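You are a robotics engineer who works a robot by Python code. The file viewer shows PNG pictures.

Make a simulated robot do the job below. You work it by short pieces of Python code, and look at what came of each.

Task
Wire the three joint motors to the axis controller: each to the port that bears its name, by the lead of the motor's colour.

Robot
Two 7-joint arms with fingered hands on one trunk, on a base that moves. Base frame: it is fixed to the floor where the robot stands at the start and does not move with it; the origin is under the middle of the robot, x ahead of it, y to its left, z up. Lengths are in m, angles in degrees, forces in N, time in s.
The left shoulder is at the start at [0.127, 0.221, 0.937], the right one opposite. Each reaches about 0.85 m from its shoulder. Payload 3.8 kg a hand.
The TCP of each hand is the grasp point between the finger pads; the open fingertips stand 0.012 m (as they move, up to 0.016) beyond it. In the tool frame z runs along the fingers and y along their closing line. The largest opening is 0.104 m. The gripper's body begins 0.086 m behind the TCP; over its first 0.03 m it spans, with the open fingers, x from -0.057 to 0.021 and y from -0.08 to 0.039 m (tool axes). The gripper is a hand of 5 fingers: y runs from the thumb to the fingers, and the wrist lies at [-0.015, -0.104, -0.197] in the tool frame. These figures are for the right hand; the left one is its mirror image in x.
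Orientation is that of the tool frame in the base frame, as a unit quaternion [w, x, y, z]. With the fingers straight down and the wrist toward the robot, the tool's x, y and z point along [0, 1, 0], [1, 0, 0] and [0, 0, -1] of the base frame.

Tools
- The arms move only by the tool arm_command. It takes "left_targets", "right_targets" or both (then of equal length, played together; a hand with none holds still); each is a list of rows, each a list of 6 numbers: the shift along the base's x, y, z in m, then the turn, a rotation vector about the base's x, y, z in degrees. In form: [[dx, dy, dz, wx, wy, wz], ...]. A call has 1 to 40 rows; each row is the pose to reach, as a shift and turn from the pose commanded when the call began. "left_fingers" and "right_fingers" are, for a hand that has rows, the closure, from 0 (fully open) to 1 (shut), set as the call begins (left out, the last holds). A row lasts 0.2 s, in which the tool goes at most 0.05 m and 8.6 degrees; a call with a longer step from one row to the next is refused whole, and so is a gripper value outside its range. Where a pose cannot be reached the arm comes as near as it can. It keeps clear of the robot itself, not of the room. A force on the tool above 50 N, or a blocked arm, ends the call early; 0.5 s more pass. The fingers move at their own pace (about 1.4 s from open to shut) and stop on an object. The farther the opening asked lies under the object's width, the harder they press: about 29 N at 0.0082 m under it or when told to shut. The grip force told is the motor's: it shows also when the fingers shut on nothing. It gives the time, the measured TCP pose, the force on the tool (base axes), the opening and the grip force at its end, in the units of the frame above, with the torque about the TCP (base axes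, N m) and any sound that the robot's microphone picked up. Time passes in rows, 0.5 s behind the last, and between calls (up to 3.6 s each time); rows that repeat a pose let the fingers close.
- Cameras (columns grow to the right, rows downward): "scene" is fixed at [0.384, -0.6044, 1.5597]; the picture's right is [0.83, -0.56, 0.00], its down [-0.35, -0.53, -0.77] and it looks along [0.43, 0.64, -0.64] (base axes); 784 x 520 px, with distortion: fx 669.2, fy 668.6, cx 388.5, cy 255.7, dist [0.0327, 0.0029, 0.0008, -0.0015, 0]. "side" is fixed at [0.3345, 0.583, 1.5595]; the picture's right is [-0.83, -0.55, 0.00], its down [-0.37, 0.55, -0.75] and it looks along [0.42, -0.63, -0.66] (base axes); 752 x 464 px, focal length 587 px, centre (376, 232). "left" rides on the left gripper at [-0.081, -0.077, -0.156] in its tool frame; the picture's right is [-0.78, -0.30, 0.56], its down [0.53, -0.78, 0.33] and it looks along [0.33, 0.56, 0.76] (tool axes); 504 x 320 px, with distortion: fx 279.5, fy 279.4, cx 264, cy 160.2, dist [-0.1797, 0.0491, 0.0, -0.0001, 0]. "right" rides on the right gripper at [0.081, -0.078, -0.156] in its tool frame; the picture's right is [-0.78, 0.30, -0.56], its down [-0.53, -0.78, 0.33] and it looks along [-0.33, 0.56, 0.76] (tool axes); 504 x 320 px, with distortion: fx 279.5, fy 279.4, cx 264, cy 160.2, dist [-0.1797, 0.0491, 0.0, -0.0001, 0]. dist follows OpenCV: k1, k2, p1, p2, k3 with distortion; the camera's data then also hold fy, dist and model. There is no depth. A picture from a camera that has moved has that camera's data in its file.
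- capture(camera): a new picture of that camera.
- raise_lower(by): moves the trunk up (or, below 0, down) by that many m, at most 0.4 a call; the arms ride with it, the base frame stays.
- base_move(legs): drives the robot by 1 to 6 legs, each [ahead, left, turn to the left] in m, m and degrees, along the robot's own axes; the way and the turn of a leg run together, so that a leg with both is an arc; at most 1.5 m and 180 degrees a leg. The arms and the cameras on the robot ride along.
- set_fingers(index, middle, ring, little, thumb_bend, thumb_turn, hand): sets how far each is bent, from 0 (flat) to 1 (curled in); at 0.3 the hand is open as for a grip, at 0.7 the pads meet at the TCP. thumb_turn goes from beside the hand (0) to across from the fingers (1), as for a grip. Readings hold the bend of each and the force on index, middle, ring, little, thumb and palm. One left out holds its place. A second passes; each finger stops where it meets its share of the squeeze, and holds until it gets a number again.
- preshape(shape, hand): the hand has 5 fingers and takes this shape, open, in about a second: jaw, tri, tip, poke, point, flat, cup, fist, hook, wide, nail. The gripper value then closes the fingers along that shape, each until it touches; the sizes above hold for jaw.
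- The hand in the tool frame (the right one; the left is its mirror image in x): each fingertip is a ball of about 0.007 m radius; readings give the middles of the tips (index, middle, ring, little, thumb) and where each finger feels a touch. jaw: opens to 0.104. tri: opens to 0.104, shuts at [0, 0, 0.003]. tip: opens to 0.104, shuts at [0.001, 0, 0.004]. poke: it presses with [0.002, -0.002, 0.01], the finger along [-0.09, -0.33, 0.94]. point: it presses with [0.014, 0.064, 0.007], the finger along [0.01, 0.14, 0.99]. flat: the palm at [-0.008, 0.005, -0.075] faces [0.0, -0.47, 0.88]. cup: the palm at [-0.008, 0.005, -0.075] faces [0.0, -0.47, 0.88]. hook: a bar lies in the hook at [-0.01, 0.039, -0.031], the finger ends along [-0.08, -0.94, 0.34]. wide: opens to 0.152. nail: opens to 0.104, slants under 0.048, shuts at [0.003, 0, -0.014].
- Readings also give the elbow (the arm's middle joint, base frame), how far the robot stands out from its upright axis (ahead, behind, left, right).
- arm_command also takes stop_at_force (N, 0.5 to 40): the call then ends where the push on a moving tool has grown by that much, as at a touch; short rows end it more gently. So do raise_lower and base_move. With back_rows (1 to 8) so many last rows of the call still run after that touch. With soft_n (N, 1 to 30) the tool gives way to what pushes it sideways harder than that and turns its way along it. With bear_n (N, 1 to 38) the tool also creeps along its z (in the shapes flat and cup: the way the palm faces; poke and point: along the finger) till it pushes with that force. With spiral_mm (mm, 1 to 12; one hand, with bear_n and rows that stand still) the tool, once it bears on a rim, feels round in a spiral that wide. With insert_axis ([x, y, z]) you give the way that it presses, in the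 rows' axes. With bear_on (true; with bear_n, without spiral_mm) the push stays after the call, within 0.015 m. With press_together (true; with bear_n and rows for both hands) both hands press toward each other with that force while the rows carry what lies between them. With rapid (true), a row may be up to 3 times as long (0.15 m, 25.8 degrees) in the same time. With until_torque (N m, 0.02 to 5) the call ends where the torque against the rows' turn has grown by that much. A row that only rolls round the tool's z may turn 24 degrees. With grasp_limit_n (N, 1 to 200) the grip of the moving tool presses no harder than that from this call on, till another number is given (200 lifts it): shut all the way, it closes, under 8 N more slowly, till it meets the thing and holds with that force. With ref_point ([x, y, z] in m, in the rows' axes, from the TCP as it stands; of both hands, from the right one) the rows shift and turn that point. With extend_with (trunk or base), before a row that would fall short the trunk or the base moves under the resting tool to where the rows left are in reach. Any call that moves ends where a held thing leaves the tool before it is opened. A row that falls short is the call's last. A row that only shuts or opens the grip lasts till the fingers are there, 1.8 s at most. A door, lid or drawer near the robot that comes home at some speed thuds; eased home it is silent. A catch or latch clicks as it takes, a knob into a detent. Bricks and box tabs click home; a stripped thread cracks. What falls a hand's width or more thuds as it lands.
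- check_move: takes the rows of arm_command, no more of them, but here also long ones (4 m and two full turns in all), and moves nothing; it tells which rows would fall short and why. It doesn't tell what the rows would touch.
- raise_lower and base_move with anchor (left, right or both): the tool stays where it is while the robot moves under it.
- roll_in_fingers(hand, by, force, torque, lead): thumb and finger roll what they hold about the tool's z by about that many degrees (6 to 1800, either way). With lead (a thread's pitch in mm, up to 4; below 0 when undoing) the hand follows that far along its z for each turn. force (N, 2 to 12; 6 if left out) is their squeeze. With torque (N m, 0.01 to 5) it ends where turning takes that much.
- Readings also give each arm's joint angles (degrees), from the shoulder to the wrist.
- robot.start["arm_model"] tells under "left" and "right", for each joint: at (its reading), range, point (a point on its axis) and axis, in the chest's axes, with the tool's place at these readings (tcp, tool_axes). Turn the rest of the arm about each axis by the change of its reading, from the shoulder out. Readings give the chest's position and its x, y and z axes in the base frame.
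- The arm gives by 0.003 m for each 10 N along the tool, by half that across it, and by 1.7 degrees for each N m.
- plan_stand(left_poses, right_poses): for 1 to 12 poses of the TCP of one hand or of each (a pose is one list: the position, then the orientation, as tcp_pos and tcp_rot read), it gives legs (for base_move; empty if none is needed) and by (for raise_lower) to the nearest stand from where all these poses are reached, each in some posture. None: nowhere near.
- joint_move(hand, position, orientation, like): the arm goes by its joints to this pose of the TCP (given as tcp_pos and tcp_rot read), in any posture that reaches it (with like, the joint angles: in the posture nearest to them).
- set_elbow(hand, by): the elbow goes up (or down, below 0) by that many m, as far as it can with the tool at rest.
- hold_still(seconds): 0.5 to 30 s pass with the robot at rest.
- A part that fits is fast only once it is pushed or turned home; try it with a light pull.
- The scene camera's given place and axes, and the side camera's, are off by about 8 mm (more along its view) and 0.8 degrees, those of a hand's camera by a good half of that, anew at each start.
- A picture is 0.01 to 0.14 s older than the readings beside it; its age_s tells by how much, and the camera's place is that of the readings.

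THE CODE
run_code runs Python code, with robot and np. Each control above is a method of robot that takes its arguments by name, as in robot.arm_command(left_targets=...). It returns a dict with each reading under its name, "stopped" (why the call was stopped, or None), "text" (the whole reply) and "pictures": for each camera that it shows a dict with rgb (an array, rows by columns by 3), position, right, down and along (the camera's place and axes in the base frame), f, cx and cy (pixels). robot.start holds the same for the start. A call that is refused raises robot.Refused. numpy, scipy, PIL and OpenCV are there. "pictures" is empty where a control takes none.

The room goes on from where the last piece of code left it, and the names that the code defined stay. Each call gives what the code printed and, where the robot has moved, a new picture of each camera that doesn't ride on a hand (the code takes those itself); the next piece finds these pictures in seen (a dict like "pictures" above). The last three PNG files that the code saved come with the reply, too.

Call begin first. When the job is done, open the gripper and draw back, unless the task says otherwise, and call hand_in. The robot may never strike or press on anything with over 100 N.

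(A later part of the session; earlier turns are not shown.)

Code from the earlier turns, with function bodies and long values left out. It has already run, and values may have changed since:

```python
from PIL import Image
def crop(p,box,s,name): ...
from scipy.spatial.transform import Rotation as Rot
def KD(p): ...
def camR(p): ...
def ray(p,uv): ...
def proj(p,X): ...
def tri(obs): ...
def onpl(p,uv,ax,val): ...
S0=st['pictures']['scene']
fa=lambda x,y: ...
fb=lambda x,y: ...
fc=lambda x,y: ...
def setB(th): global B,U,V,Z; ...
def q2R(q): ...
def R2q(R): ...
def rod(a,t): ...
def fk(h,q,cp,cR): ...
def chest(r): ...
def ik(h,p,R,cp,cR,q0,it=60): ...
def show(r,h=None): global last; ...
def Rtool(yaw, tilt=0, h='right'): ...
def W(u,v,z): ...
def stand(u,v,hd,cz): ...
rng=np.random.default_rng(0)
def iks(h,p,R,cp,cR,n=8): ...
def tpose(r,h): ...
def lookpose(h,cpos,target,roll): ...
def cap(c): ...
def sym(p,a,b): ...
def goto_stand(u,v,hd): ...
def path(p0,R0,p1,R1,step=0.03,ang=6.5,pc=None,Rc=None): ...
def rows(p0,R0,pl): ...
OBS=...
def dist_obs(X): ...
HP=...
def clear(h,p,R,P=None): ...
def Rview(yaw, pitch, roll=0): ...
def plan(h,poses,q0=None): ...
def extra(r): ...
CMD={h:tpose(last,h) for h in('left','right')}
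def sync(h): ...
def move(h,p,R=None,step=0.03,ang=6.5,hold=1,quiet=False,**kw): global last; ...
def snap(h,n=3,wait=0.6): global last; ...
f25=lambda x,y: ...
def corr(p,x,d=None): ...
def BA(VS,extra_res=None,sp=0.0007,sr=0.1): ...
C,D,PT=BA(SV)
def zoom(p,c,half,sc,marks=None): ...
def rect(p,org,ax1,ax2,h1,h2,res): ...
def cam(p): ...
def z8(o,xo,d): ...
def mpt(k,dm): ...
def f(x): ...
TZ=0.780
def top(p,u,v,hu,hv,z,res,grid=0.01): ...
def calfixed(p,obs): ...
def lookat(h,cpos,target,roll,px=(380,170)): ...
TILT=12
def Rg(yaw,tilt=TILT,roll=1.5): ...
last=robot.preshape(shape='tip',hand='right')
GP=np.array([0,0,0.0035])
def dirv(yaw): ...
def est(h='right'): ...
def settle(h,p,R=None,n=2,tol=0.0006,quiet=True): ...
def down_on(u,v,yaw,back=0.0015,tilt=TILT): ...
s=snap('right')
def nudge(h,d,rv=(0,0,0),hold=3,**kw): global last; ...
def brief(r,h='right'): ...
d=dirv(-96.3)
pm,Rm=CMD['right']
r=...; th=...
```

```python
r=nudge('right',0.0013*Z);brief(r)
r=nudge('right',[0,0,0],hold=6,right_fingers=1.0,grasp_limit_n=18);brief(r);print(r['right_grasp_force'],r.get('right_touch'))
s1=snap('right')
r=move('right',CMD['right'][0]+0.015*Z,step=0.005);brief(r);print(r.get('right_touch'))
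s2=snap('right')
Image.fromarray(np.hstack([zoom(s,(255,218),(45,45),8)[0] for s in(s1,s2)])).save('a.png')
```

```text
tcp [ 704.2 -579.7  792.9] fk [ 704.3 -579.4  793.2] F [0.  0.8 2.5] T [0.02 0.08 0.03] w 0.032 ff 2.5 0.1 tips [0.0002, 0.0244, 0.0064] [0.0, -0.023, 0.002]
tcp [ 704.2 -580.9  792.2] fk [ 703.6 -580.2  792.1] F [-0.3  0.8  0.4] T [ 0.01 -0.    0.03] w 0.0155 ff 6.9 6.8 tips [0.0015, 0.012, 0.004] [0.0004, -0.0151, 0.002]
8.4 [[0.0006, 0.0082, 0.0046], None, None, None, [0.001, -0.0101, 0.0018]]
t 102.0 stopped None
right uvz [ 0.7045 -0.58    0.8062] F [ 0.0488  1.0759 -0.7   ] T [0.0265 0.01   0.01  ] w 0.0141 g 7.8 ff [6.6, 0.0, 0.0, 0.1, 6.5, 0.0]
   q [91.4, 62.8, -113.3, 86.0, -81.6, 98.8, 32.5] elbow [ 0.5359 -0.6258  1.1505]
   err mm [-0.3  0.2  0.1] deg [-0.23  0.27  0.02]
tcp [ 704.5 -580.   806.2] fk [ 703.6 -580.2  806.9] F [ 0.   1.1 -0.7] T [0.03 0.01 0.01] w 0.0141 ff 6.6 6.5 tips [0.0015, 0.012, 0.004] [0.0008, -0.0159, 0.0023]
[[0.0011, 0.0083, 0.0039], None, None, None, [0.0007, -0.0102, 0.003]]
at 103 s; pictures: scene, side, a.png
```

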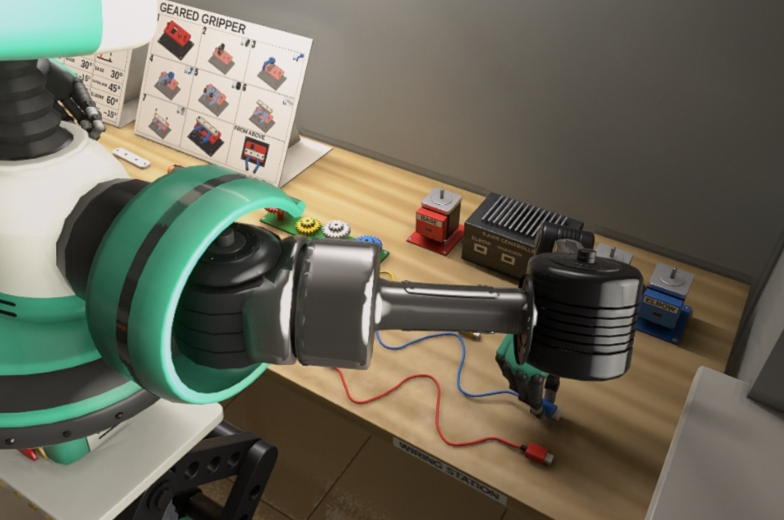

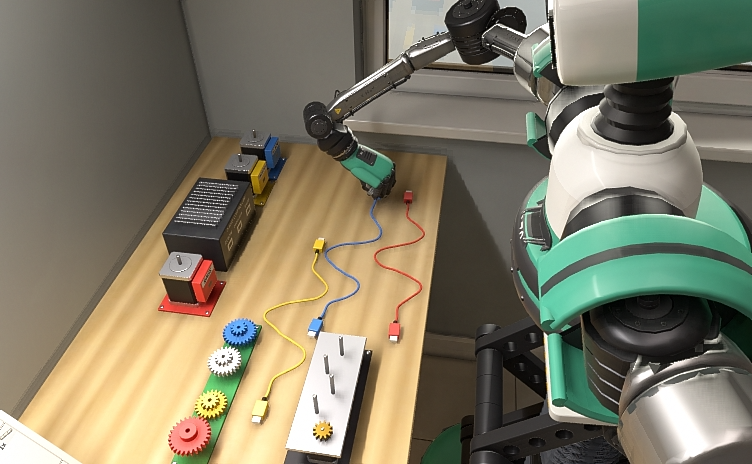

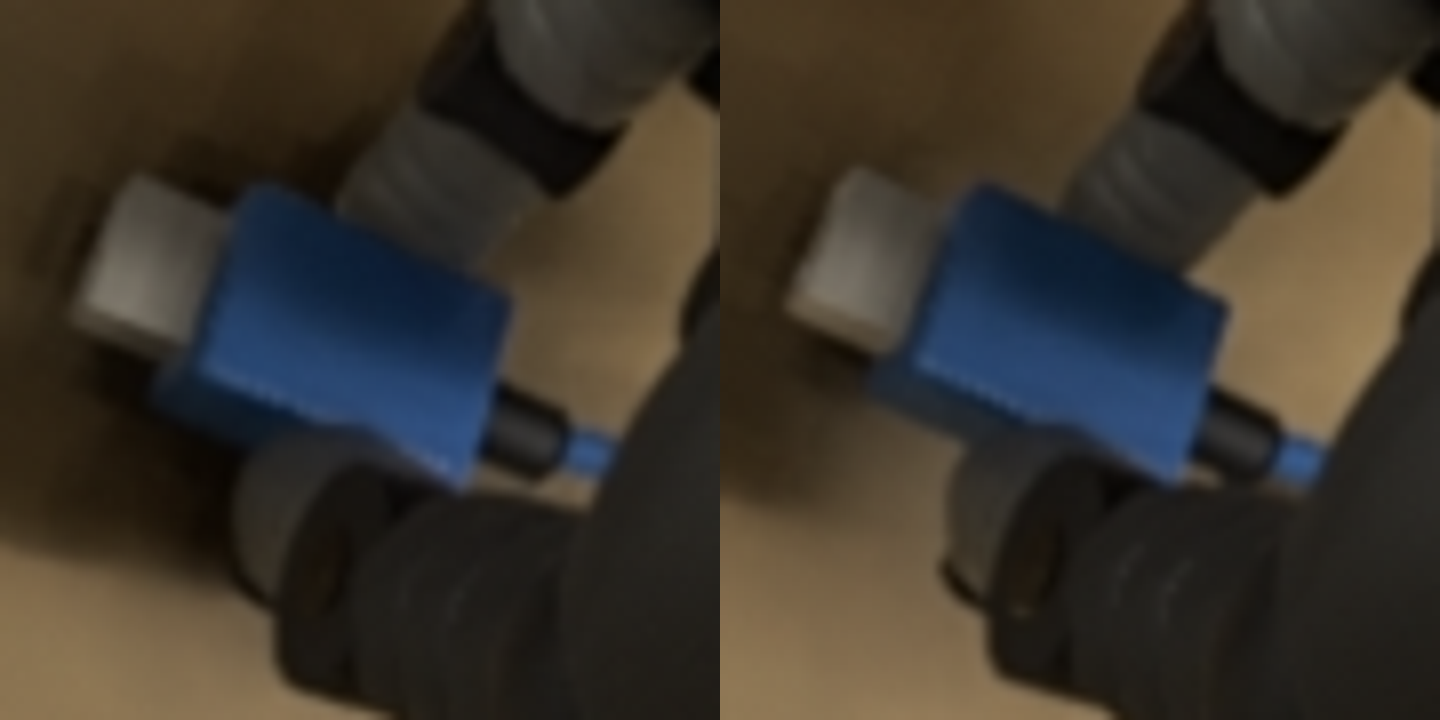

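```python
r=nudge('right',[0,0,0],hold=6,right_fingers=1.0,grasp_limit_n=200);brief(r);print(r['right_grasp_force'],r.get('right_touch'))
s3=snap('right')
p=W(0.70,-0.655,0.806);print('clear',dist_obs(p+CMD['right'][1]@HP[-1,:3]))
r=move('right',p,step=0.012);brief(r)
s4=snap('right')
Image.fromarray(np.hstack([zoom(s,(255,218),(45,45),8)[0] for s in(s3,s4)])).save('a.png')
```

```text
tcp [ 704.7 -579.9  806.1] fk [ 704.2 -580.2  806.9] F [ 0.4 -0.4  0.6] T [ 0.    0.01 -0.02] w 0.0121 ff 12.1 12.0 tips [0.0015, 0.012, 0.004] [0.0003, -0.0151, 0.0024]
13.3 [[0.0011, 0.0082, 0.0039], None, None, None, [0.0012, -0.0104, 0.0032]]
clear [0.0544]
t 106.4 stopped None
right uvz [ 0.6999 -0.6557  0.8083] F [-0.4713 -0.5549 -0.6   ] T [-0.0347 -0.0282 -0.01  ] w 0.0121 g 13.1 ff [12.0, 0.0, 0.1, 0.0, 11.9, 0.0]
   q [91.0, 67.0, -113.3, 78.4, -85.2, 99.6, 21.0] elbow [ 0.5132 -0.6383  1.1514]
   err mm [-0.1 -0.7  2.3] deg [-0.14  0.33  0.11]
tcp [ 699.9 -655.7  808.3] fk [ 698.2 -655.3  808.3] F [-0.5 -0.6 -0.6] T [-0.03 -0.03 -0.01] w 0.0121 ff 12.0 11.9 tips [0.0015, 0.012, 0.004] [-0.0004, -0.015, 0.0027]
at 107 s; pictures: scene, side, a.png
```

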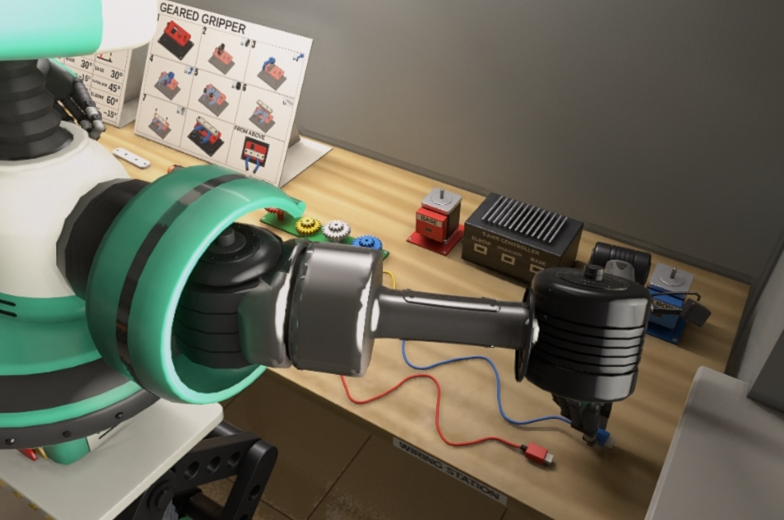

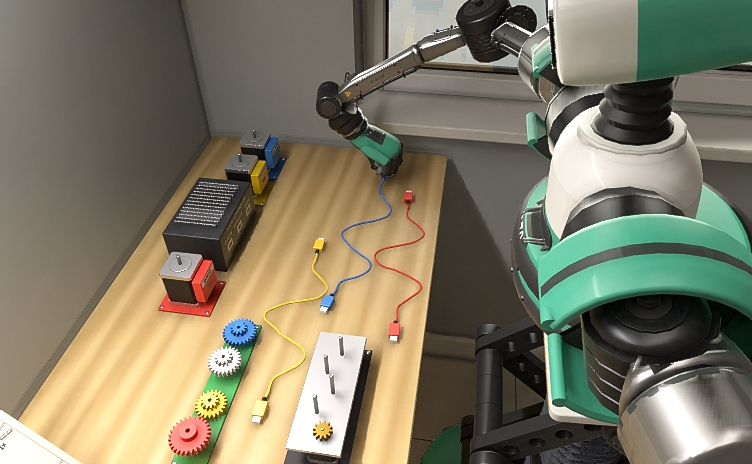

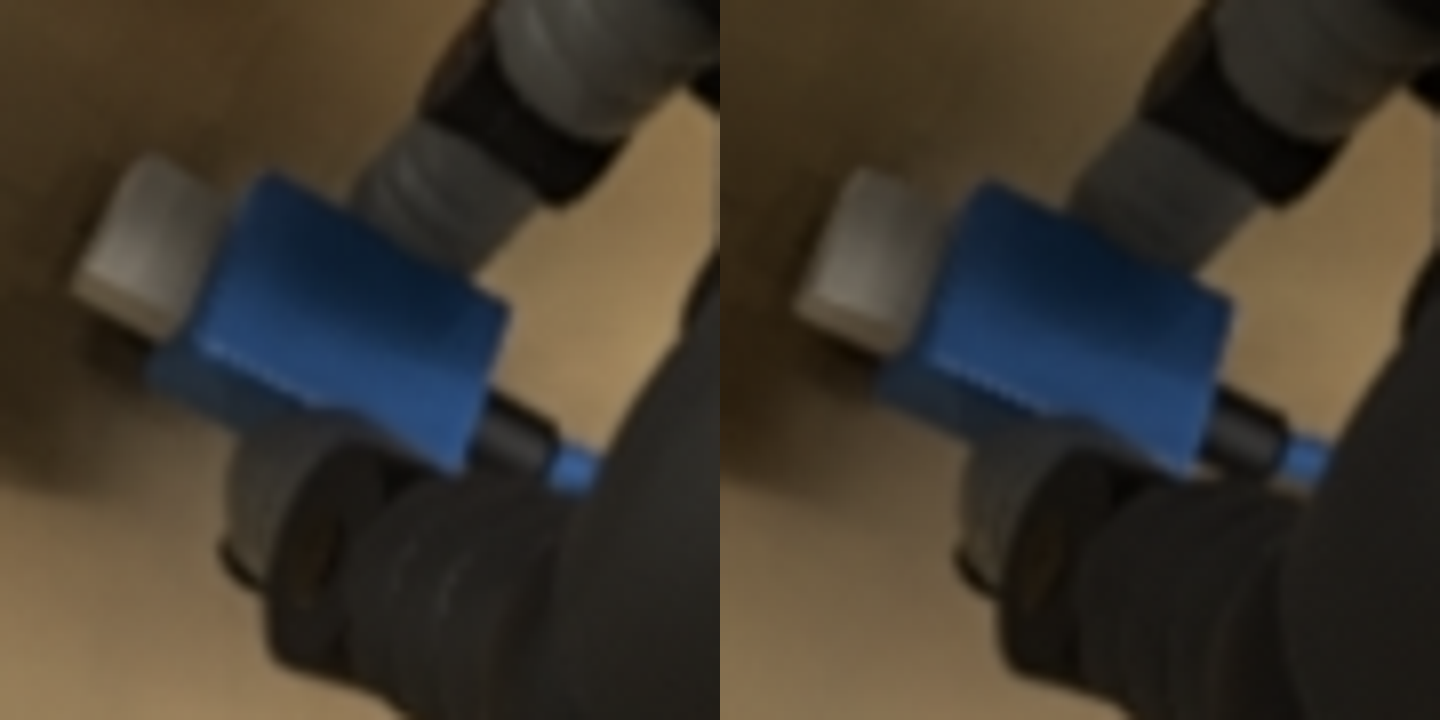

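```python
r=move('right',CMD['right'][0]-0.018*Z,step=0.002,hold=0,stop_at_force=2.5);brief(r)
r=nudge('right',[0,0,0],hold=4,right_fingers=0.72);brief(r)
r=move('right',CMD['right'][0]+0.05*Z,step=0.015)
def Rg(yaw,tilt=TILT,roll=-0.5):
    R=Rtool(yaw,tilt);return rod(dirv(yaw),np.radians(-roll))@R
r=move('right',W(0.795,-0.395,0.845),Rg(-90));s=snap('right')
Image.fromarray(top(cam(s),0.795,-0.42,0.04,0.05,0.7915,0.000125)).save('a.png');crop(s,(0,0,504,320),2,'b.png')
```

```text
t 109.7 stopped stopped in row 10 (right hand): the force on the tool changed by as much as was asked; the commanded pose now lies on the row's line, as far along as the tool got
right uvz [ 0.7    -0.6541  0.7914] F [-0.5539 -0.737  -0.4   ] T [0.0223 0.0008 0.01  ] w 0.0128 g 17.3 ff [16.4, 0.0, 0.1, 0.1, 16.5, 0.1]
   q [88.8, 65.4, -113.3, 76.3, -85.0, 97.6, 20.5] elbow [ 0.5182 -0.6315  1.1503]
   err mm [0.  0.9 3.4] deg [-0.29  0.37  0.01]
   TEXT ["stopped in row 10 (right hand): the force on the tool changed by as much as was asked; the commanded pose now lies on the row's line, as far along as the tool got"]
tcp [ 700.  -654.1  791.4] fk [ 699.2 -654.6  792.4] F [-0.6 -0.7 -0.4] T [0.02 0.   0.01] w 0.0128 ff 16.4 16.5 tips [0.0005, 0.0103, 0.0038] [-0.0005, -0.0161, 0.0027]
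   TEXT ["stopped in row 10 (right hand): the force on the tool changed by as much as was asked; the commanded pose now lies on the row's line, as far along as the tool got"]
tcp [ 699.4 -655.   793.3] fk [ 699.  -655.8  792.8] F [-0.1  0.6 -0.5] T [-0.02  0.03  0.01] w 0.0303 ff 0.5 0.1 tips [0.0006, 0.0207, 0.0047] [-0.0002, -0.0225, 0.0028]
t 113.1 stopped None
right uvz [ 0.7016 -0.6559  0.842 ] F [ 0.845  -1.0421 -0.1   ] T [-0.0041 -0.0091  0.    ] w 0.0315 g 0.0 ff [0.0, 0.0, 0.2, 0.0, 0.1, 0.1]
   q [94.0, 69.7, -110.9, 81.6, -86.0, 104.5, 21.7] elbow [ 0.5037 -0.6419  1.1612]
   err mm [ 1.6 -1.8  0.6] deg [ 0.06 -0.1   0.01]
t 115.7 stopped None
right uvz [ 0.7945 -0.396   0.8474] F [-1.49    0.3465  0.6   ] T [-0.0223 -0.0008  0.01  ] w 0.0315 g 0.0 ff [0.1, 0.1, 0.1, 0.1, 0.1, 0.0]
   q [90.4, 32.9, -104.5, 71.2, -74.3, 106.7, 43.2] elbow [ 0.6335 -0.5118  1.1423]
   err mm [-0.5 -1.   2.4] deg [-0.21 -0.3  -0.26]
at 116 s; pictures: scene, side, a.png, b.png
```

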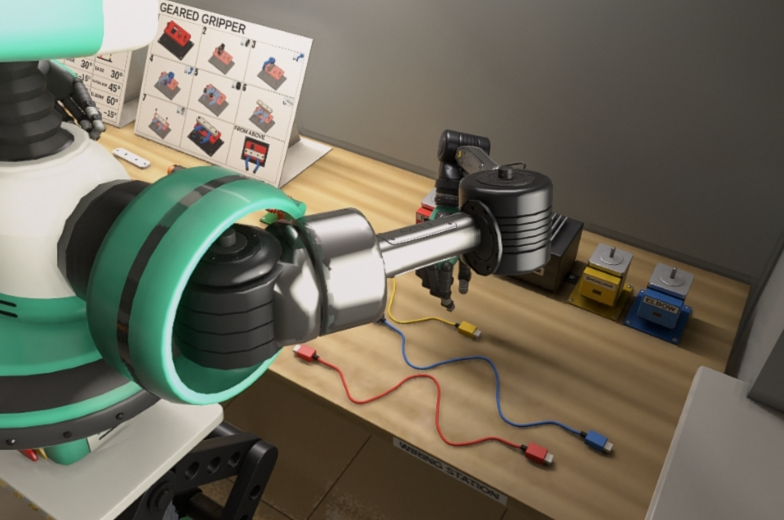

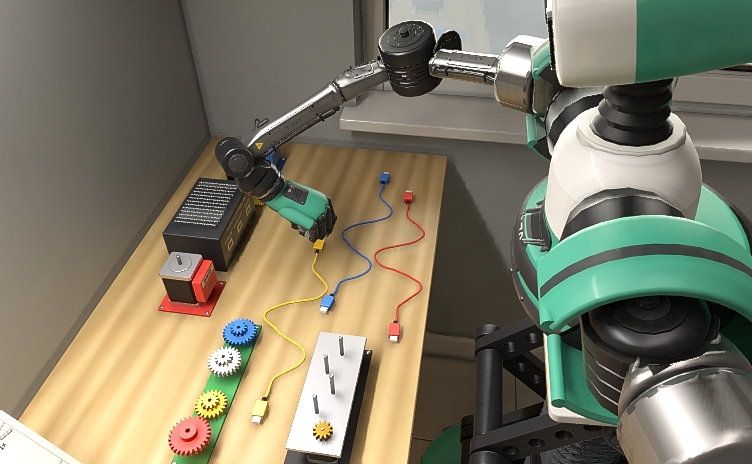

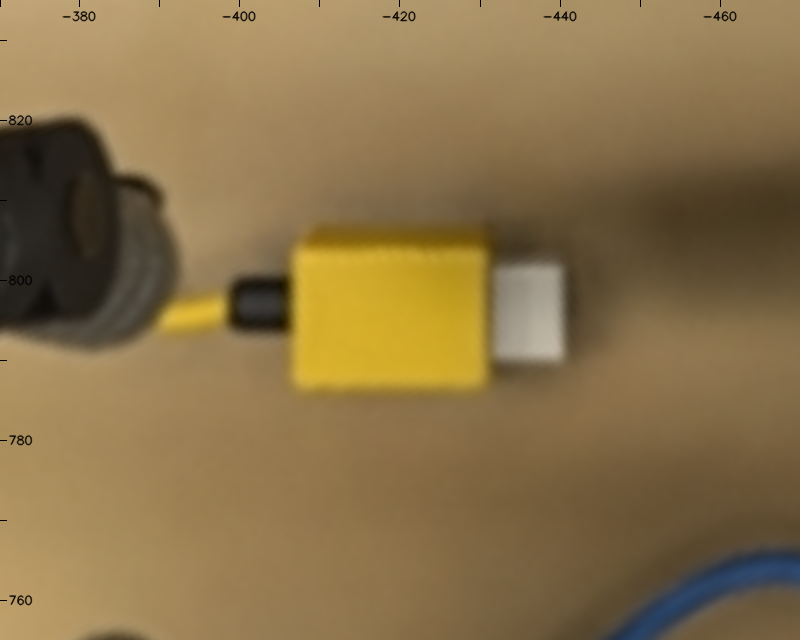

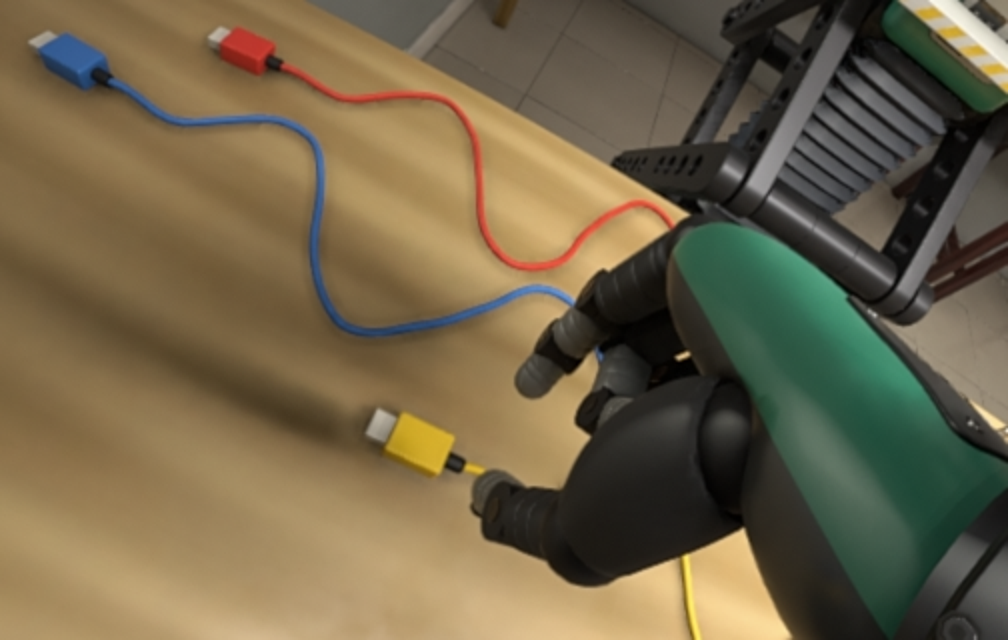

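```python
def down_on(u,v,yaw,back=0.002,tilt=TILT):
    R=Rg(yaw,tilt);G=W(u,v,TZ+0.009)-back*dirv(yaw);p=G-R@GP
    move('right',p+0.022*Z,R,quiet=True);settle('right',p+0.022*Z,R)
    r=move('right',CMD['right'][0]-0.015*Z,step=0.004,quiet=True,stop_at_force=3)
    if not r['stopped']: r=move('right',CMD['right'][0]-0.012*Z,step=0.0012,hold=0,stop_at_force=3,quiet=True)
    brief(r);pm,Rm=tpose(last,'right');print('G off',((pm+Rm@GP-G)@B*1000).round(1));return r
def extra(r):
    ex=[l[:230] for l in r['text'].split('\n') if not l.startswith(('left_','right_','time','trunk travel','robot x','stands out','chest ','right joints allow','left joints allow'))]
    ex=[l.replace("the force on the tool changed by as much as was asked; the commanded pose now lies on the row's line, as far along as the tool got",'force stop') for l in ex]
    if ex:print('   TEXT',ex)
r=down_on(0.795,-0.4193,-90.3)
s0=snap('right');brief(last)
Image.fromarray(zoom(s0,(255,218),(55,50),7)[0]).save('a.png')
```

```text
settled err [-0.3  0.3 -0.4] fk [0.6 0.8 0.1]
   TEXT ['stopped in row 10 (right hand): force stop']
tcp [ 795.7 -416.4  791.9] fk [ 794.3 -416.9  791.3] F [-0.4  0.7  1.1] T [-0.02  0.01  0.  ] w 0.026 ff 2.8 3.0 tips [0.0017, 0.0144, 0.0015] [0.0008, -0.0151, 0.0026]
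   TEXT ['stopped in row 10 (right hand): force stop']
G off [ 0.7  0.2 -0.5]
tcp [ 794.9 -418.   792.5] fk [ 794.9 -418.1  792.1] F [-0.1  0.   0.3] T [-0.01 -0.   -0.02] w 0.0259 ff 0.0 0.8 tips [-0.0001, 0.0201, 0.0026] [-0.0001, -0.0186, 0.0022]
at 122 s; pictures: scene, side, a.png
```

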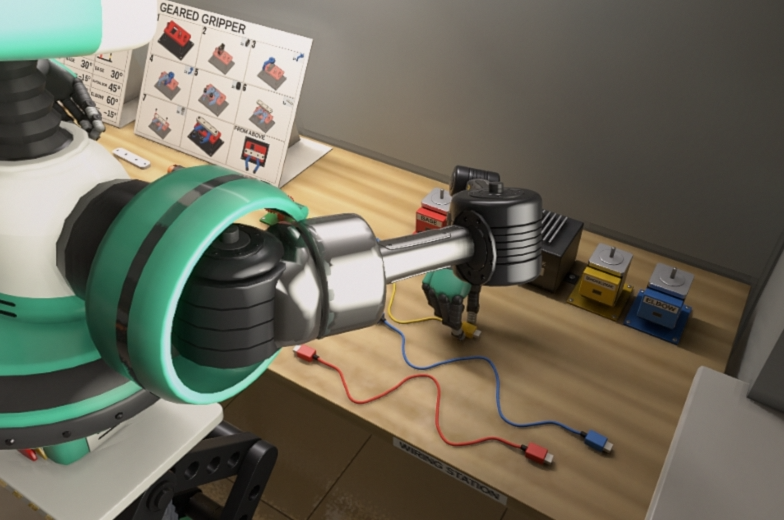

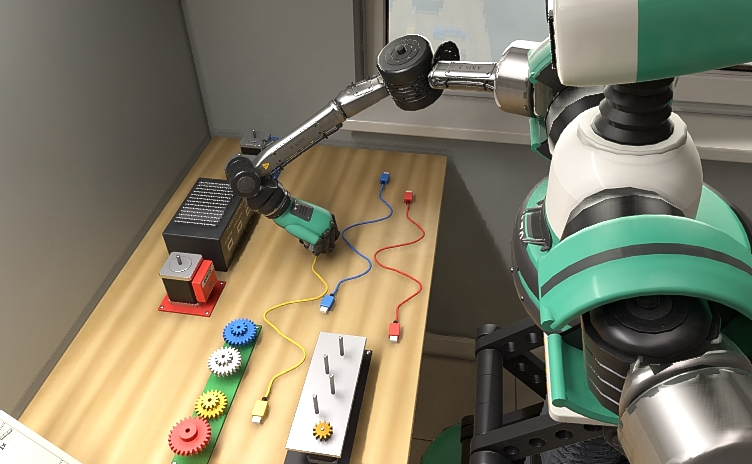

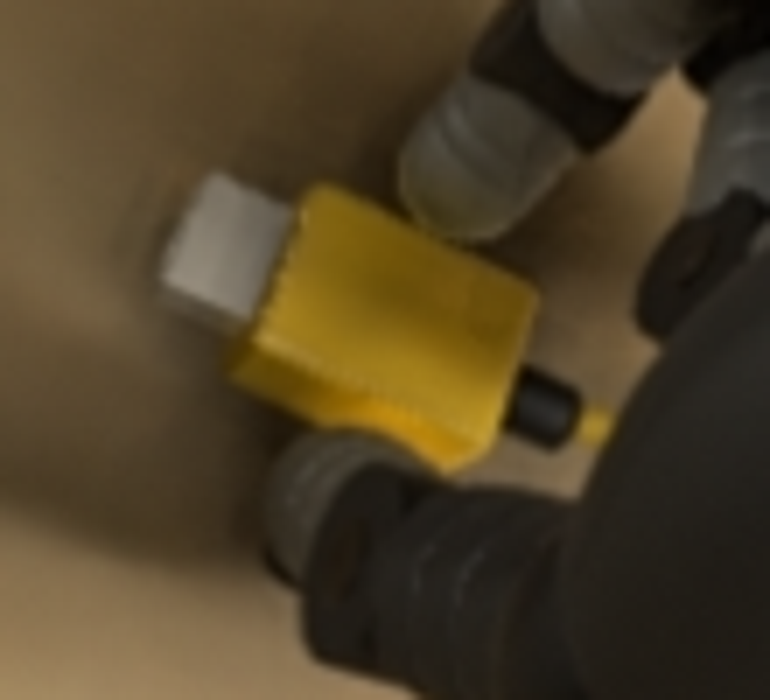

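```python
r=nudge('right',0.0003*Z,hold=6,right_fingers=1.0,grasp_limit_n=18);brief(r)
r=move('right',CMD['right'][0]+0.015*Z,step=0.005,quiet=True);brief(r);print(r.get('right_touch'))
r=nudge('right',[0,0,0],hold=5,right_fingers=1.0,grasp_limit_n=200);brief(r)
s1=snap('right')
r=move('right',W(0.82,-0.60,0.825),step=0.015,quiet=True);brief(r)
s2=snap('right')
Image.fromarray(np.hstack([zoom(s,(255,218),(45,45),8)[0] for s in(s1,s2)])).save('a.png')
```

```text
tcp [ 795.  -416.3  792.1] fk [ 796.  -416.8  793. ] F [-0.2  1.   1.6] T [0.02 0.01 0.  ] w 0.0127 ff 8.0 7.3 tips [0.0019, 0.0148, 0.0039] [0.0013, -0.0137, 0.0035]
tcp [ 796.7 -416.6  806.1] fk [ 796.2 -417.3  806.5] F [ 0.2 -0.3  0.5] T [ 0.04 -0.02  0.02] w 0.0139 ff 7.4 7.2 tips [0.0002, 0.0131, 0.0037] [0.0013, -0.0137, 0.0035]
[[0.0014, 0.0096, 0.0036], None, None, None, [0.0007, -0.0092, 0.0022]]
tcp [ 796.8 -416.5  805.9] fk [ 796.2 -417.4  806.5] F [-0.6 -1.4  0.2] T [0.01 0.   0.02] w 0.0134 ff 12.3 12.4 tips [0.0002, 0.0131, 0.0037] [0.0007, -0.0124, 0.0034]
tcp [ 818.7 -600.1  824.7] fk [ 818.6 -601.4  824.3] F [ 1.2 -0.5 -0.9] T [0.02 0.01 0.01] w 0.0134 ff 12.2 12.2 tips [0.0002, 0.0131, 0.0037] [0.0007, -0.0124, 0.0034]
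at 131 s; pictures: scene, side, a.png
```

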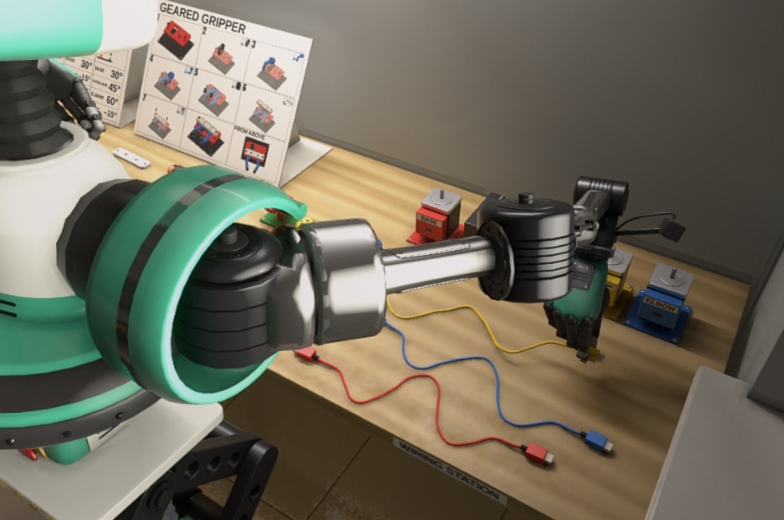

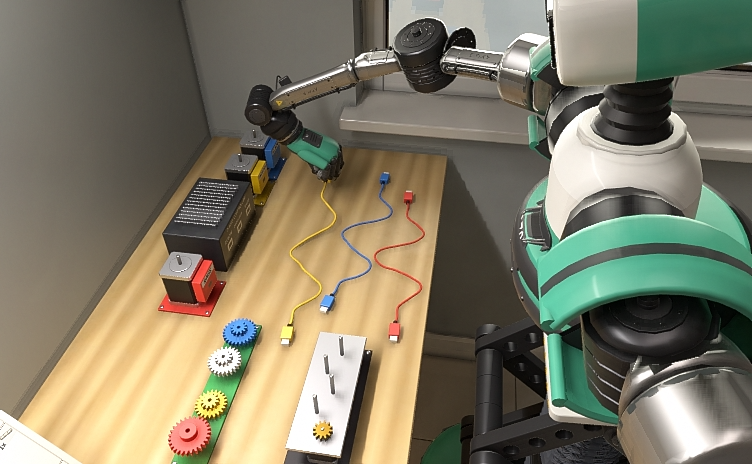

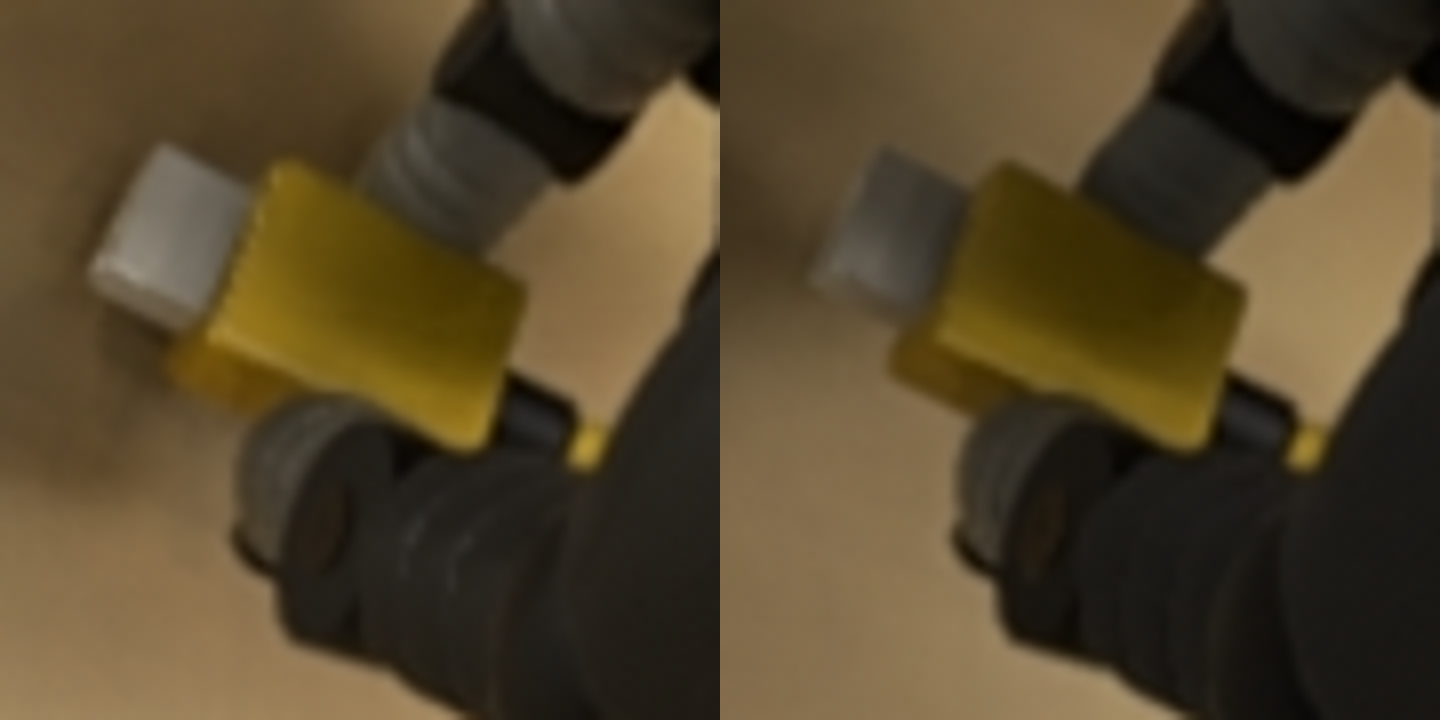

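```python
R=Rg(0);G=W(0.905,-0.5699,0.823);p=G-R@GP
plan('right',[(W(0.87,-0.59,0.83),Rg(-30)),(p,R)])
r=move('right',W(0.87,-0.59,0.83),Rg(-30),ang=5,quiet=True);brief(r)
r=move('right',p,R,step=0.01,ang=5);brief(r)
s2=snap('right');crop(s2,(0,0,504,320),2.5,'a.png')
```

```text
[ 0.87 -0.59  0.83] err 0.000 margin 11 clear 0.026 [  93.   48. -112.   75. -113.   92.  -24.] [ 0.59 -0.58  1.15]
[ 0.904 -0.57   0.826] err 0.000 margin 26 clear 0.024 [  91.   53. -110.   83. -127.   80.  -44.] [ 0.58 -0.59  1.15]
tcp [ 868.7 -591.2  828.3] fk [ 869.7 -590.7  828.7] F [ 0.6  0.4 -0.9] T [ 0.03  0.02 -0.02] w 0.0134 ff 12.2 12.3 tips [0.0002, 0.0131, 0.0037] [0.0007, -0.0124, 0.0034]
t 136.1 stopped None
right uvz [ 0.9056 -0.5703  0.8246] F [ 0.3474  0.2817 -0.1   ] T [-0.0041 -0.0091  0.01  ] w 0.0134 g 12.6 ff [12.2, 0.0, 0.0, 0.0, 12.3, 0.0]
   q [99.9, 49.5, -123.1, 82.1, -121.0, 75.4, -40.7] elbow [ 0.585  -0.5846  1.1728]
   err mm [ 1.3 -0.4 -1.8] deg [ 0.09  0.01 -0.07]
tcp [ 905.6 -570.3  824.6] fk [ 904.8 -570.5  824.1] F [ 0.3  0.3 -0.1] T [-0.   -0.01  0.01] w 0.0134 ff 12.2 12.3 tips [0.0002, 0.0131, 0.0037] [0.0007, -0.0124, 0.0034]
at 137 s; pictures: scene, side, a.png
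```

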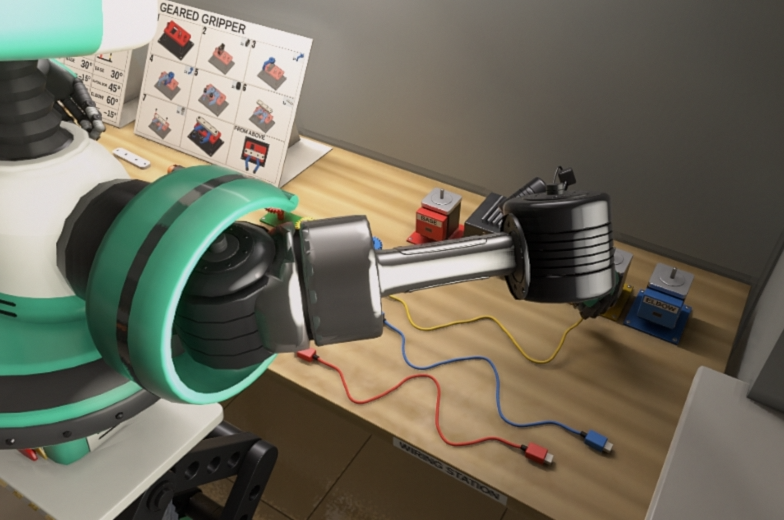

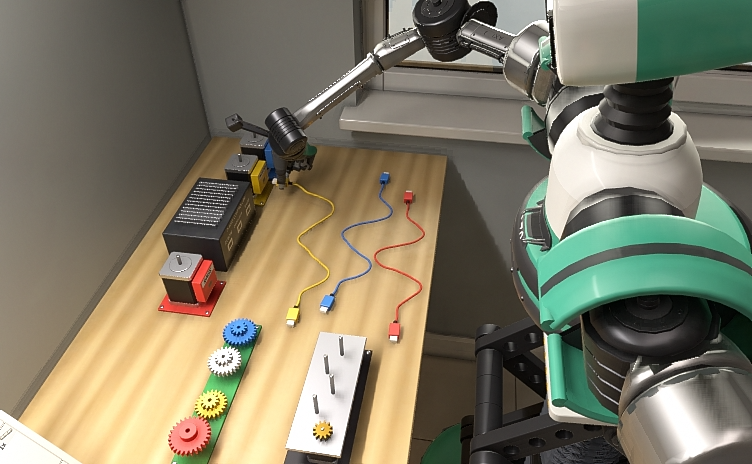

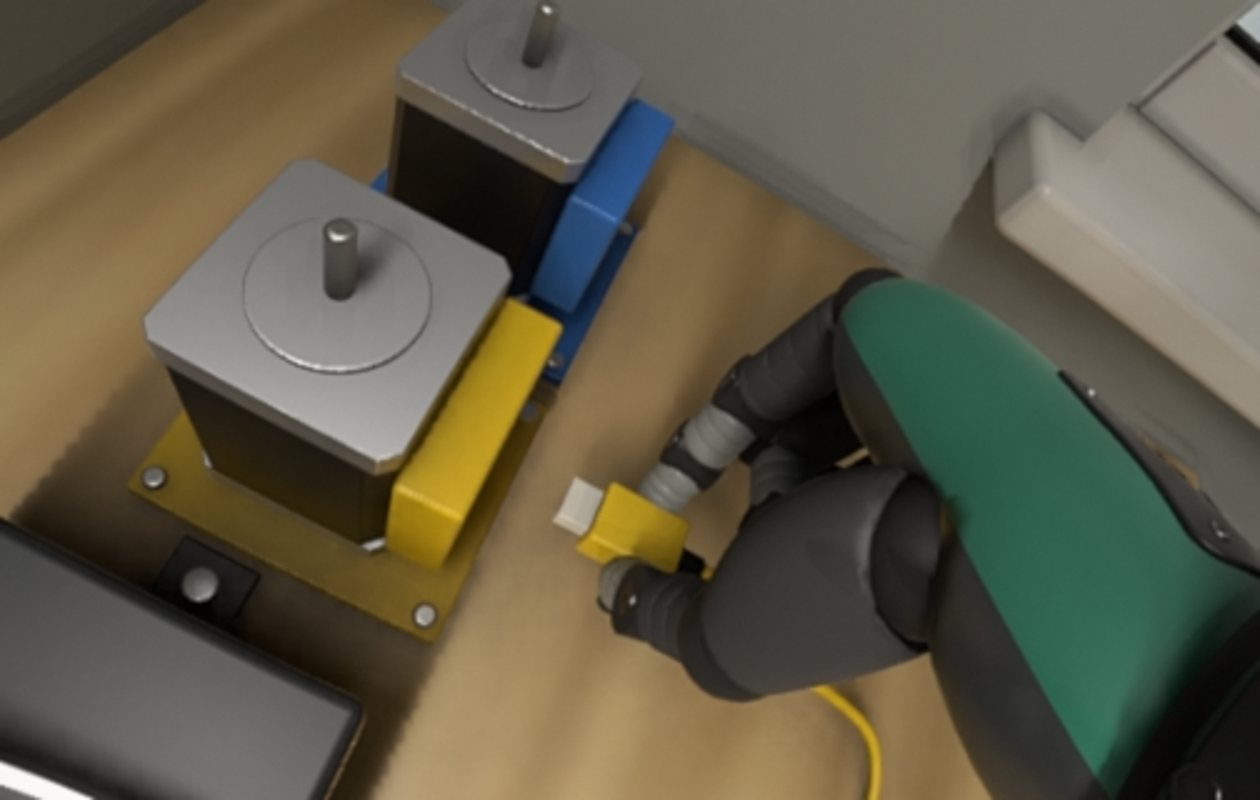

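```python
def body(h,p,R,P):
    H=HP.copy()
    if h=='left':H[:,0]*=-1
    X=np.r_[p+H[:,:3]@R.T,np.linspace(P[3],P[5],7),np.linspace(P[1],P[3],5)];rr=np.r_[H[:,3],[.075,.06,.045,.04,.04,.04,.05],[.08,.07,.06,.06,.075]];return X,rr
def rbody(T):
    cp,cR=chest(last);R=Rg(0);out=[]
    for du in (0.02,0.06):
        p=T-du*U+0.006*Z;q,e,m,P=ik('right',p,R,cp,cR,[100,45,-120,82,-121,75,-40],25);out.append(body('right',p,R,P))
    return np.concatenate([o[0] for o in out]),np.concatenate([o[1] for o in out])
def obs_search(T,N=6000,seeds=([40,0,-50,80,0,-55,80],[90,20,-100,80,130,70,-80]),azr=(50,85)):
    cp,cR=chest(last);XR,rR=rbody(T);cand=[]
    H=HP.copy();H[:,0]*=-1
    for i in range(N):
        az,el,dist,roll=rng.uniform(*azr),rng.uniform(10,45),rng.uniform(.2,.42),rng.uniform(-180,180)
        px=(rng.uniform(320,450),rng.uniform(50,270))
        c=T+dist*(np.cos(np.radians(el))*(-U*np.cos(np.radians(az))+V*np.sin(np.radians(az)))+Z*np.sin(np.radians(el)))
        p,R=lookat('left',c,T,roll,px);cl=clear('left',p,R)
        if cl<0.025:continue
        XL=p+H[:,:3]@R.T
        dh=(np.linalg.norm(XL[:,None]-XR[None],axis=2)-H[:,3][:,None]-rR[None]).min()
        if dh<0.03:continue
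        cand.append((dist/np.cos(np.radians(el))**1.5,dist,el,az,roll,px,p,R))
    cand.sort(key=lambda a:a[0]);out=[]
    for c in cand[:160]:
        p,R=c[6:8]
        for sd in seeds:
            q,e,m,P=ik('left',p,R,cp,cR,sd,25)
            if e>0.003 or m<6:continue
            XL,rL=body('left',p,R,P);cl=(dist_obs(XL)-rL).min();dh=(np.linalg.norm(XL[:,None]-XR[None],axis=2)-rL[:,None]-rR[None]).min()
            if cl>0.02 and dh>0.03:
                out.append((p,R,q));print(len(out)-1,np.round(c[:5],2),np.round(c[5]),'m',round(m),'cl %.3f dh %.3f'%(cl,dh),q.round(),(p@B).round(2),(P[3]@B).round(2));break
        if len(out)>=6:break
    return out
OB=obs_search(PT['mS'])
```

```text
0 [   0.35    0.31   21.48   81.49 -160.34] [424. 180.] m 9 cl 0.028 dh 0.044 [  98.  -14. -136.   57.   12.   25.  -73.] [ 0.83 -0.44  0.86] [ 0.65 -0.03  1.17]
1 [  0.35   0.33  14.74  78.36 149.5 ] [447. 241.] m 13 cl 0.035 dh 0.037 [  95.  -10. -126.   50.   12.   47.  -33.] [ 0.82 -0.44  0.91] [ 0.66 -0.01  1.15]
2 [   0.35    0.33   17.58   76.86 -163.39] [446. 178.] m 7 cl 0.026 dh 0.055 [ 36. -16. -37.  67.  50. -67. 144.] [ 0.81 -0.44  0.86] [ 0.53 -0.03  0.95]
3 [   0.35    0.32   19.69   80.95 -159.21] [410. 132.] m 8 cl 0.032 dh 0.034 [ 40. -15. -36.  62.  59. -62. 134.] [ 0.83 -0.44  0.89] [ 0.55 -0.03  0.96]
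4 [  0.36   0.35  12.14  69.03 152.07] [428. 204.] m 17 cl 0.053 dh 0.035 [ 100.   -6. -129.   71.   47.   24.  -64.] [ 0.81 -0.44  0.91] [0.67 0.01 1.17]
5 [   0.36    0.32   23.23   81.69 -162.28] [433. 169.] m 10 cl 0.042 dh 0.037 [ 100.  -13. -135.   58.   10.   28.  -70.] [ 0.83 -0.44  0.88] [ 0.66 -0.03  1.18]
at 137 s; pictures: none, as the robot has not moved
```

```python
b=onpl(cam(S0),(278,187),2,TZ)@B;print('card bottom',b)
o,d=ray(cam(S0),(312,38));o=o@B;d=d@B;print('card top',o+d*(b[1]-o[1])/d[1])
last=robot.preshape(shape='fist',hand='left');sync('left')
pL,RL,qL=OB[1];cp,cR=chest(last)
pI=pL+W(-0.03,0.22,0.2);qI,e,m,P=ik('left',pI,RL,cp,cR,qL,40);print(qI.round(),e,m,P[3]@B,P[5]@B)
q0=np.array(last['left_joint angles'])
XR,rR=body('right',*tpose(last,'right'),fk('right',last['right_joint angles'],cp,cR)[2])
for t in np.linspace(0,1,9):
    p,R,P,_=fk('left',q0+(qI-q0)*t,cp,cR);XL,rL=body('left',p,R,P)
    print(round(t,2),(p@B).round(2),'cl %.3f'%(dist_obs(XL)-rL).min(),'dh %.3f'%(np.linalg.norm(XL[:,None]-XR[None],axis=2)-rL[:,None]-rR[None]).min())
print(fk('left',qL,cp,cR)[2][5]@B)
```

```text
card bottom [0.9577 0.0974 0.78  ]
card top [1.1064 0.0974 1.0435]
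[ 117.   40. -111.   98.  -12.   54.  -11.] 2.4789579483510634e-16 36.069286769926876 [0.6069 0.2273 1.2526] [ 0.8211 -0.0188  1.2078]
0.0 [0.62 0.2  1.06] cl 0.151 dh 0.282
0.12 [0.71 0.21 1.  ] cl 0.067 dh 0.282
0.25 [0.81 0.21 0.97] cl -0.015 dh 0.282
0.38 [0.91 0.19 1.  ] cl -0.014 dh 0.282
0.5 [0.98 0.13 1.06] cl -0.005 dh 0.282
0.62 [1.   0.03 1.13] cl 0.037 dh 0.282
0.75 [ 0.96 -0.08  1.18] cl 0.028 dh 0.282
0.88 [ 0.88 -0.18  1.16] cl 0.043 dh 0.247
1.0 [ 0.79 -0.22  1.11] cl 0.070 dh 0.204
[ 0.851  -0.2387  1.0078]
at 138 s; pictures: scene, side
```

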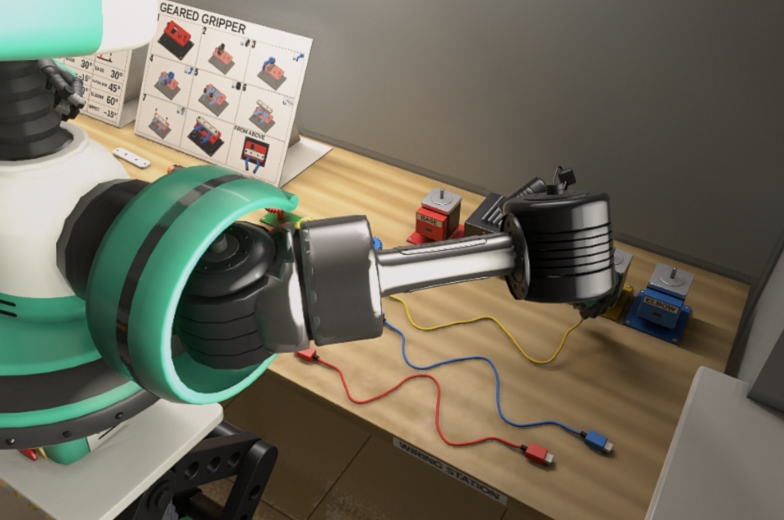

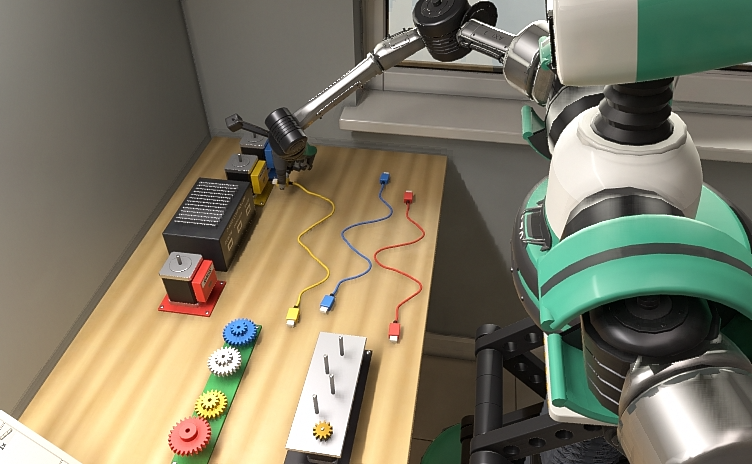

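```python
OBS[-1]=((0.93,0.08,0),(1.14,0.8,1.06))
def jcheck(h,qs):
    cp,cR=chest(last);o='right' if h=='left' else 'left'
    XR,rR=body(o,*tpose(last,o),fk(o,last[o+'_joint angles'],cp,cR)[2]);q0=np.array(last[h+'_joint angles'])
    for q1 in qs:
        q1=np.array(q1,float)
        for t in np.linspace(.25,1,4):
            p,R,P,_=fk(h,q0+(q1-q0)*t,cp,cR);XL,rL=body(h,p,R,P)
            print(round(t,2),(p@B).round(2),'cl %.3f'%(dist_obs(XL)-rL).min(),'dh %.3f'%(np.linalg.norm(XL[:,None]-XR[None],axis=2)-rL[:,None]-rR[None]).min())
        q0=q1
def jgo(h,q):
    p,R,_,_=fk(h,q,*chest(last));r=robot.joint_move(hand=h,position=p.tolist(),orientation=R2q(R),like=list(map(float,q)));show(r,h);extra(r);sync(h);return r
qs=[[110,90,-90,115,60,-60,10],[120,70,-100,115,10,20,0],qI]
jcheck('left',qs)
```

```text
0.25 [0.66 0.22 1.02] cl 0.190 dh 0.282
0.5 [0.72 0.25 1.  ] cl 0.140 dh 0.282
0.75 [0.79 0.28 1.03] cl 0.084 dh 0.282
1.0 [0.86 0.29 1.1 ] cl 0.058 dh 0.282
0.25 [0.92 0.23 1.17] cl 0.095 dh 0.282
0.5 [0.95 0.13 1.24] cl 0.163 dh 0.282
0.75 [0.93 0.03 1.28] cl 0.170 dh 0.282
1.0 [ 0.87 -0.07  1.29] cl 0.165 dh 0.282
0.25 [ 0.86 -0.12  1.25] cl 0.139 dh 0.282
0.5 [ 0.84 -0.16  1.21] cl 0.120 dh 0.282
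0.75 [ 0.82 -0.19  1.16] cl 0.111 dh 0.234
1.0 [ 0.79 -0.22  1.11] cl 0.114 dh 0.204
at 138 s; pictures: none, as the robot has not moved
```

```python
plan('left',[(CMD['left'][0]+0.12*Z,CMD['left'][1])])
r=move('left',CMD['left'][0]+0.12*Z)
qs=[[125,85,-95,120,70,-50,10],[120,70,-100,115,10,20,0],qI]
jcheck('left',qs)
for q in qs:
    r=jgo('left',q)
    if r['stopped']:break
plan('left',[(pL+W(0,0.03,0.03),RL),(pL,RL)]);brief(last)
```

```text
[0.617 0.2   1.186] err 0.000 margin 10 clear 0.235 [  95.  101.  -69.  100.  148. -105.   37.] [0.35 0.35 1.19]
t 140.0 stopped None
left uvz [0.6174 0.2013 1.1853] F [-0.0498  0.1324  0.    ] T [-0.0356 -0.0058  0.    ] w 0.0958 g 0.0 ff [0.0, 0.1, 0.0, 0.1, 0.0, 0.0]
   q [86.2, 101.9, -61.6, 99.7, 149.2, -104.3, 35.3] elbow [0.3432 0.353  1.1988]
   err mm [ 0.3  1.4 -0.4] deg [0. 0. 0.]
0.25 [0.68 0.19 1.13] cl 0.199 dh 0.282
0.5 [0.75 0.19 1.11] cl 0.135 dh 0.282
0.75 [0.82 0.19 1.13] cl 0.106 dh 0.282
1.0 [0.87 0.16 1.19] cl 0.133 dh 0.282
0.25 [0.91 0.13 1.25] cl 0.169 dh 0.282
0.5 [0.92 0.07 1.29] cl 0.199 dh 0.282
0.75 [0.91 0.   1.31] cl 0.189 dh 0.282
1.0 [ 0.87 -0.07  1.29] cl 0.165 dh 0.282
0.25 [ 0.86 -0.12  1.25] cl 0.139 dh 0.282
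0.5 [ 0.84 -0.16  1.21] cl 0.120 dh 0.282
0.75 [ 0.82 -0.19  1.16] cl 0.111 dh 0.234
1.0 [ 0.79 -0.22  1.11] cl 0.114 dh 0.203
t 142.5 stopped None
left uvz [0.8749 0.1577 1.1978] F [ 0.737  -0.5539  2.4   ] T [0.0288 0.1846 0.    ] w 0.0958 g 0.1 ff [0.1, 0.0, 0.1, 0.1, 0.1, 0.0]
   q [104.6, 84.9, -74.9, 120.2, 68.2, -50.5, 9.9] elbow [0.4272 0.352  1.2001]
t 145.1 stopped None
left uvz [ 0.8666 -0.0656  1.2962] F [-0.5633  0.6948  0.5   ] T [0.0174 0.0141 0.04  ] w 0.0958 g 0.1 ff [0.0, 0.0, 0.0, 0.0, 0.0, 0.0]
   q [120.5, 70.1, -99.3, 115.1, 8.5, 19.8, 1.9] elbow [0.4946 0.3274 1.224 ]
t 147.1 stopped None
left uvz [ 0.795  -0.2152  1.106 ] F [0.3558 0.0582 0.2   ] T [ 0.01   -0.0265 -0.02  ] w 0.0958 g 0.1 ff [0.1, 0.1, 0.1, 0.0, 0.0, 0.1]
   q [114.3, 40.2, -107.6, 97.6, -15.0, 55.2, -8.5] elbow [0.6074 0.2303 1.243 ]
[ 0.825 -0.406  0.935] err 0.000 margin 26 clear 0.050 [ 83.   3. -95.  61. -35.  49. -11.] [0.66 0.05 1.11]
[ 0.825 -0.436  0.905] err 0.000 margin 18 clear 0.035 [ 78.  -5. -92.  49. -39.  51. -13.] [0.65 0.01 1.09]
tcp [ 904.4 -570.8  824.5] fk [ 904.6 -569.5  824.5] F [ 0.7 -0.3 -0.5] T [ 0.03  0.02 -0.02] w 0.0142 ff 12.4 12.5 tips [0.0004, 0.0146, 0.0038] [0.0011, -0.0136, 0.0027]
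at 147 s; pictures: scene, side
```

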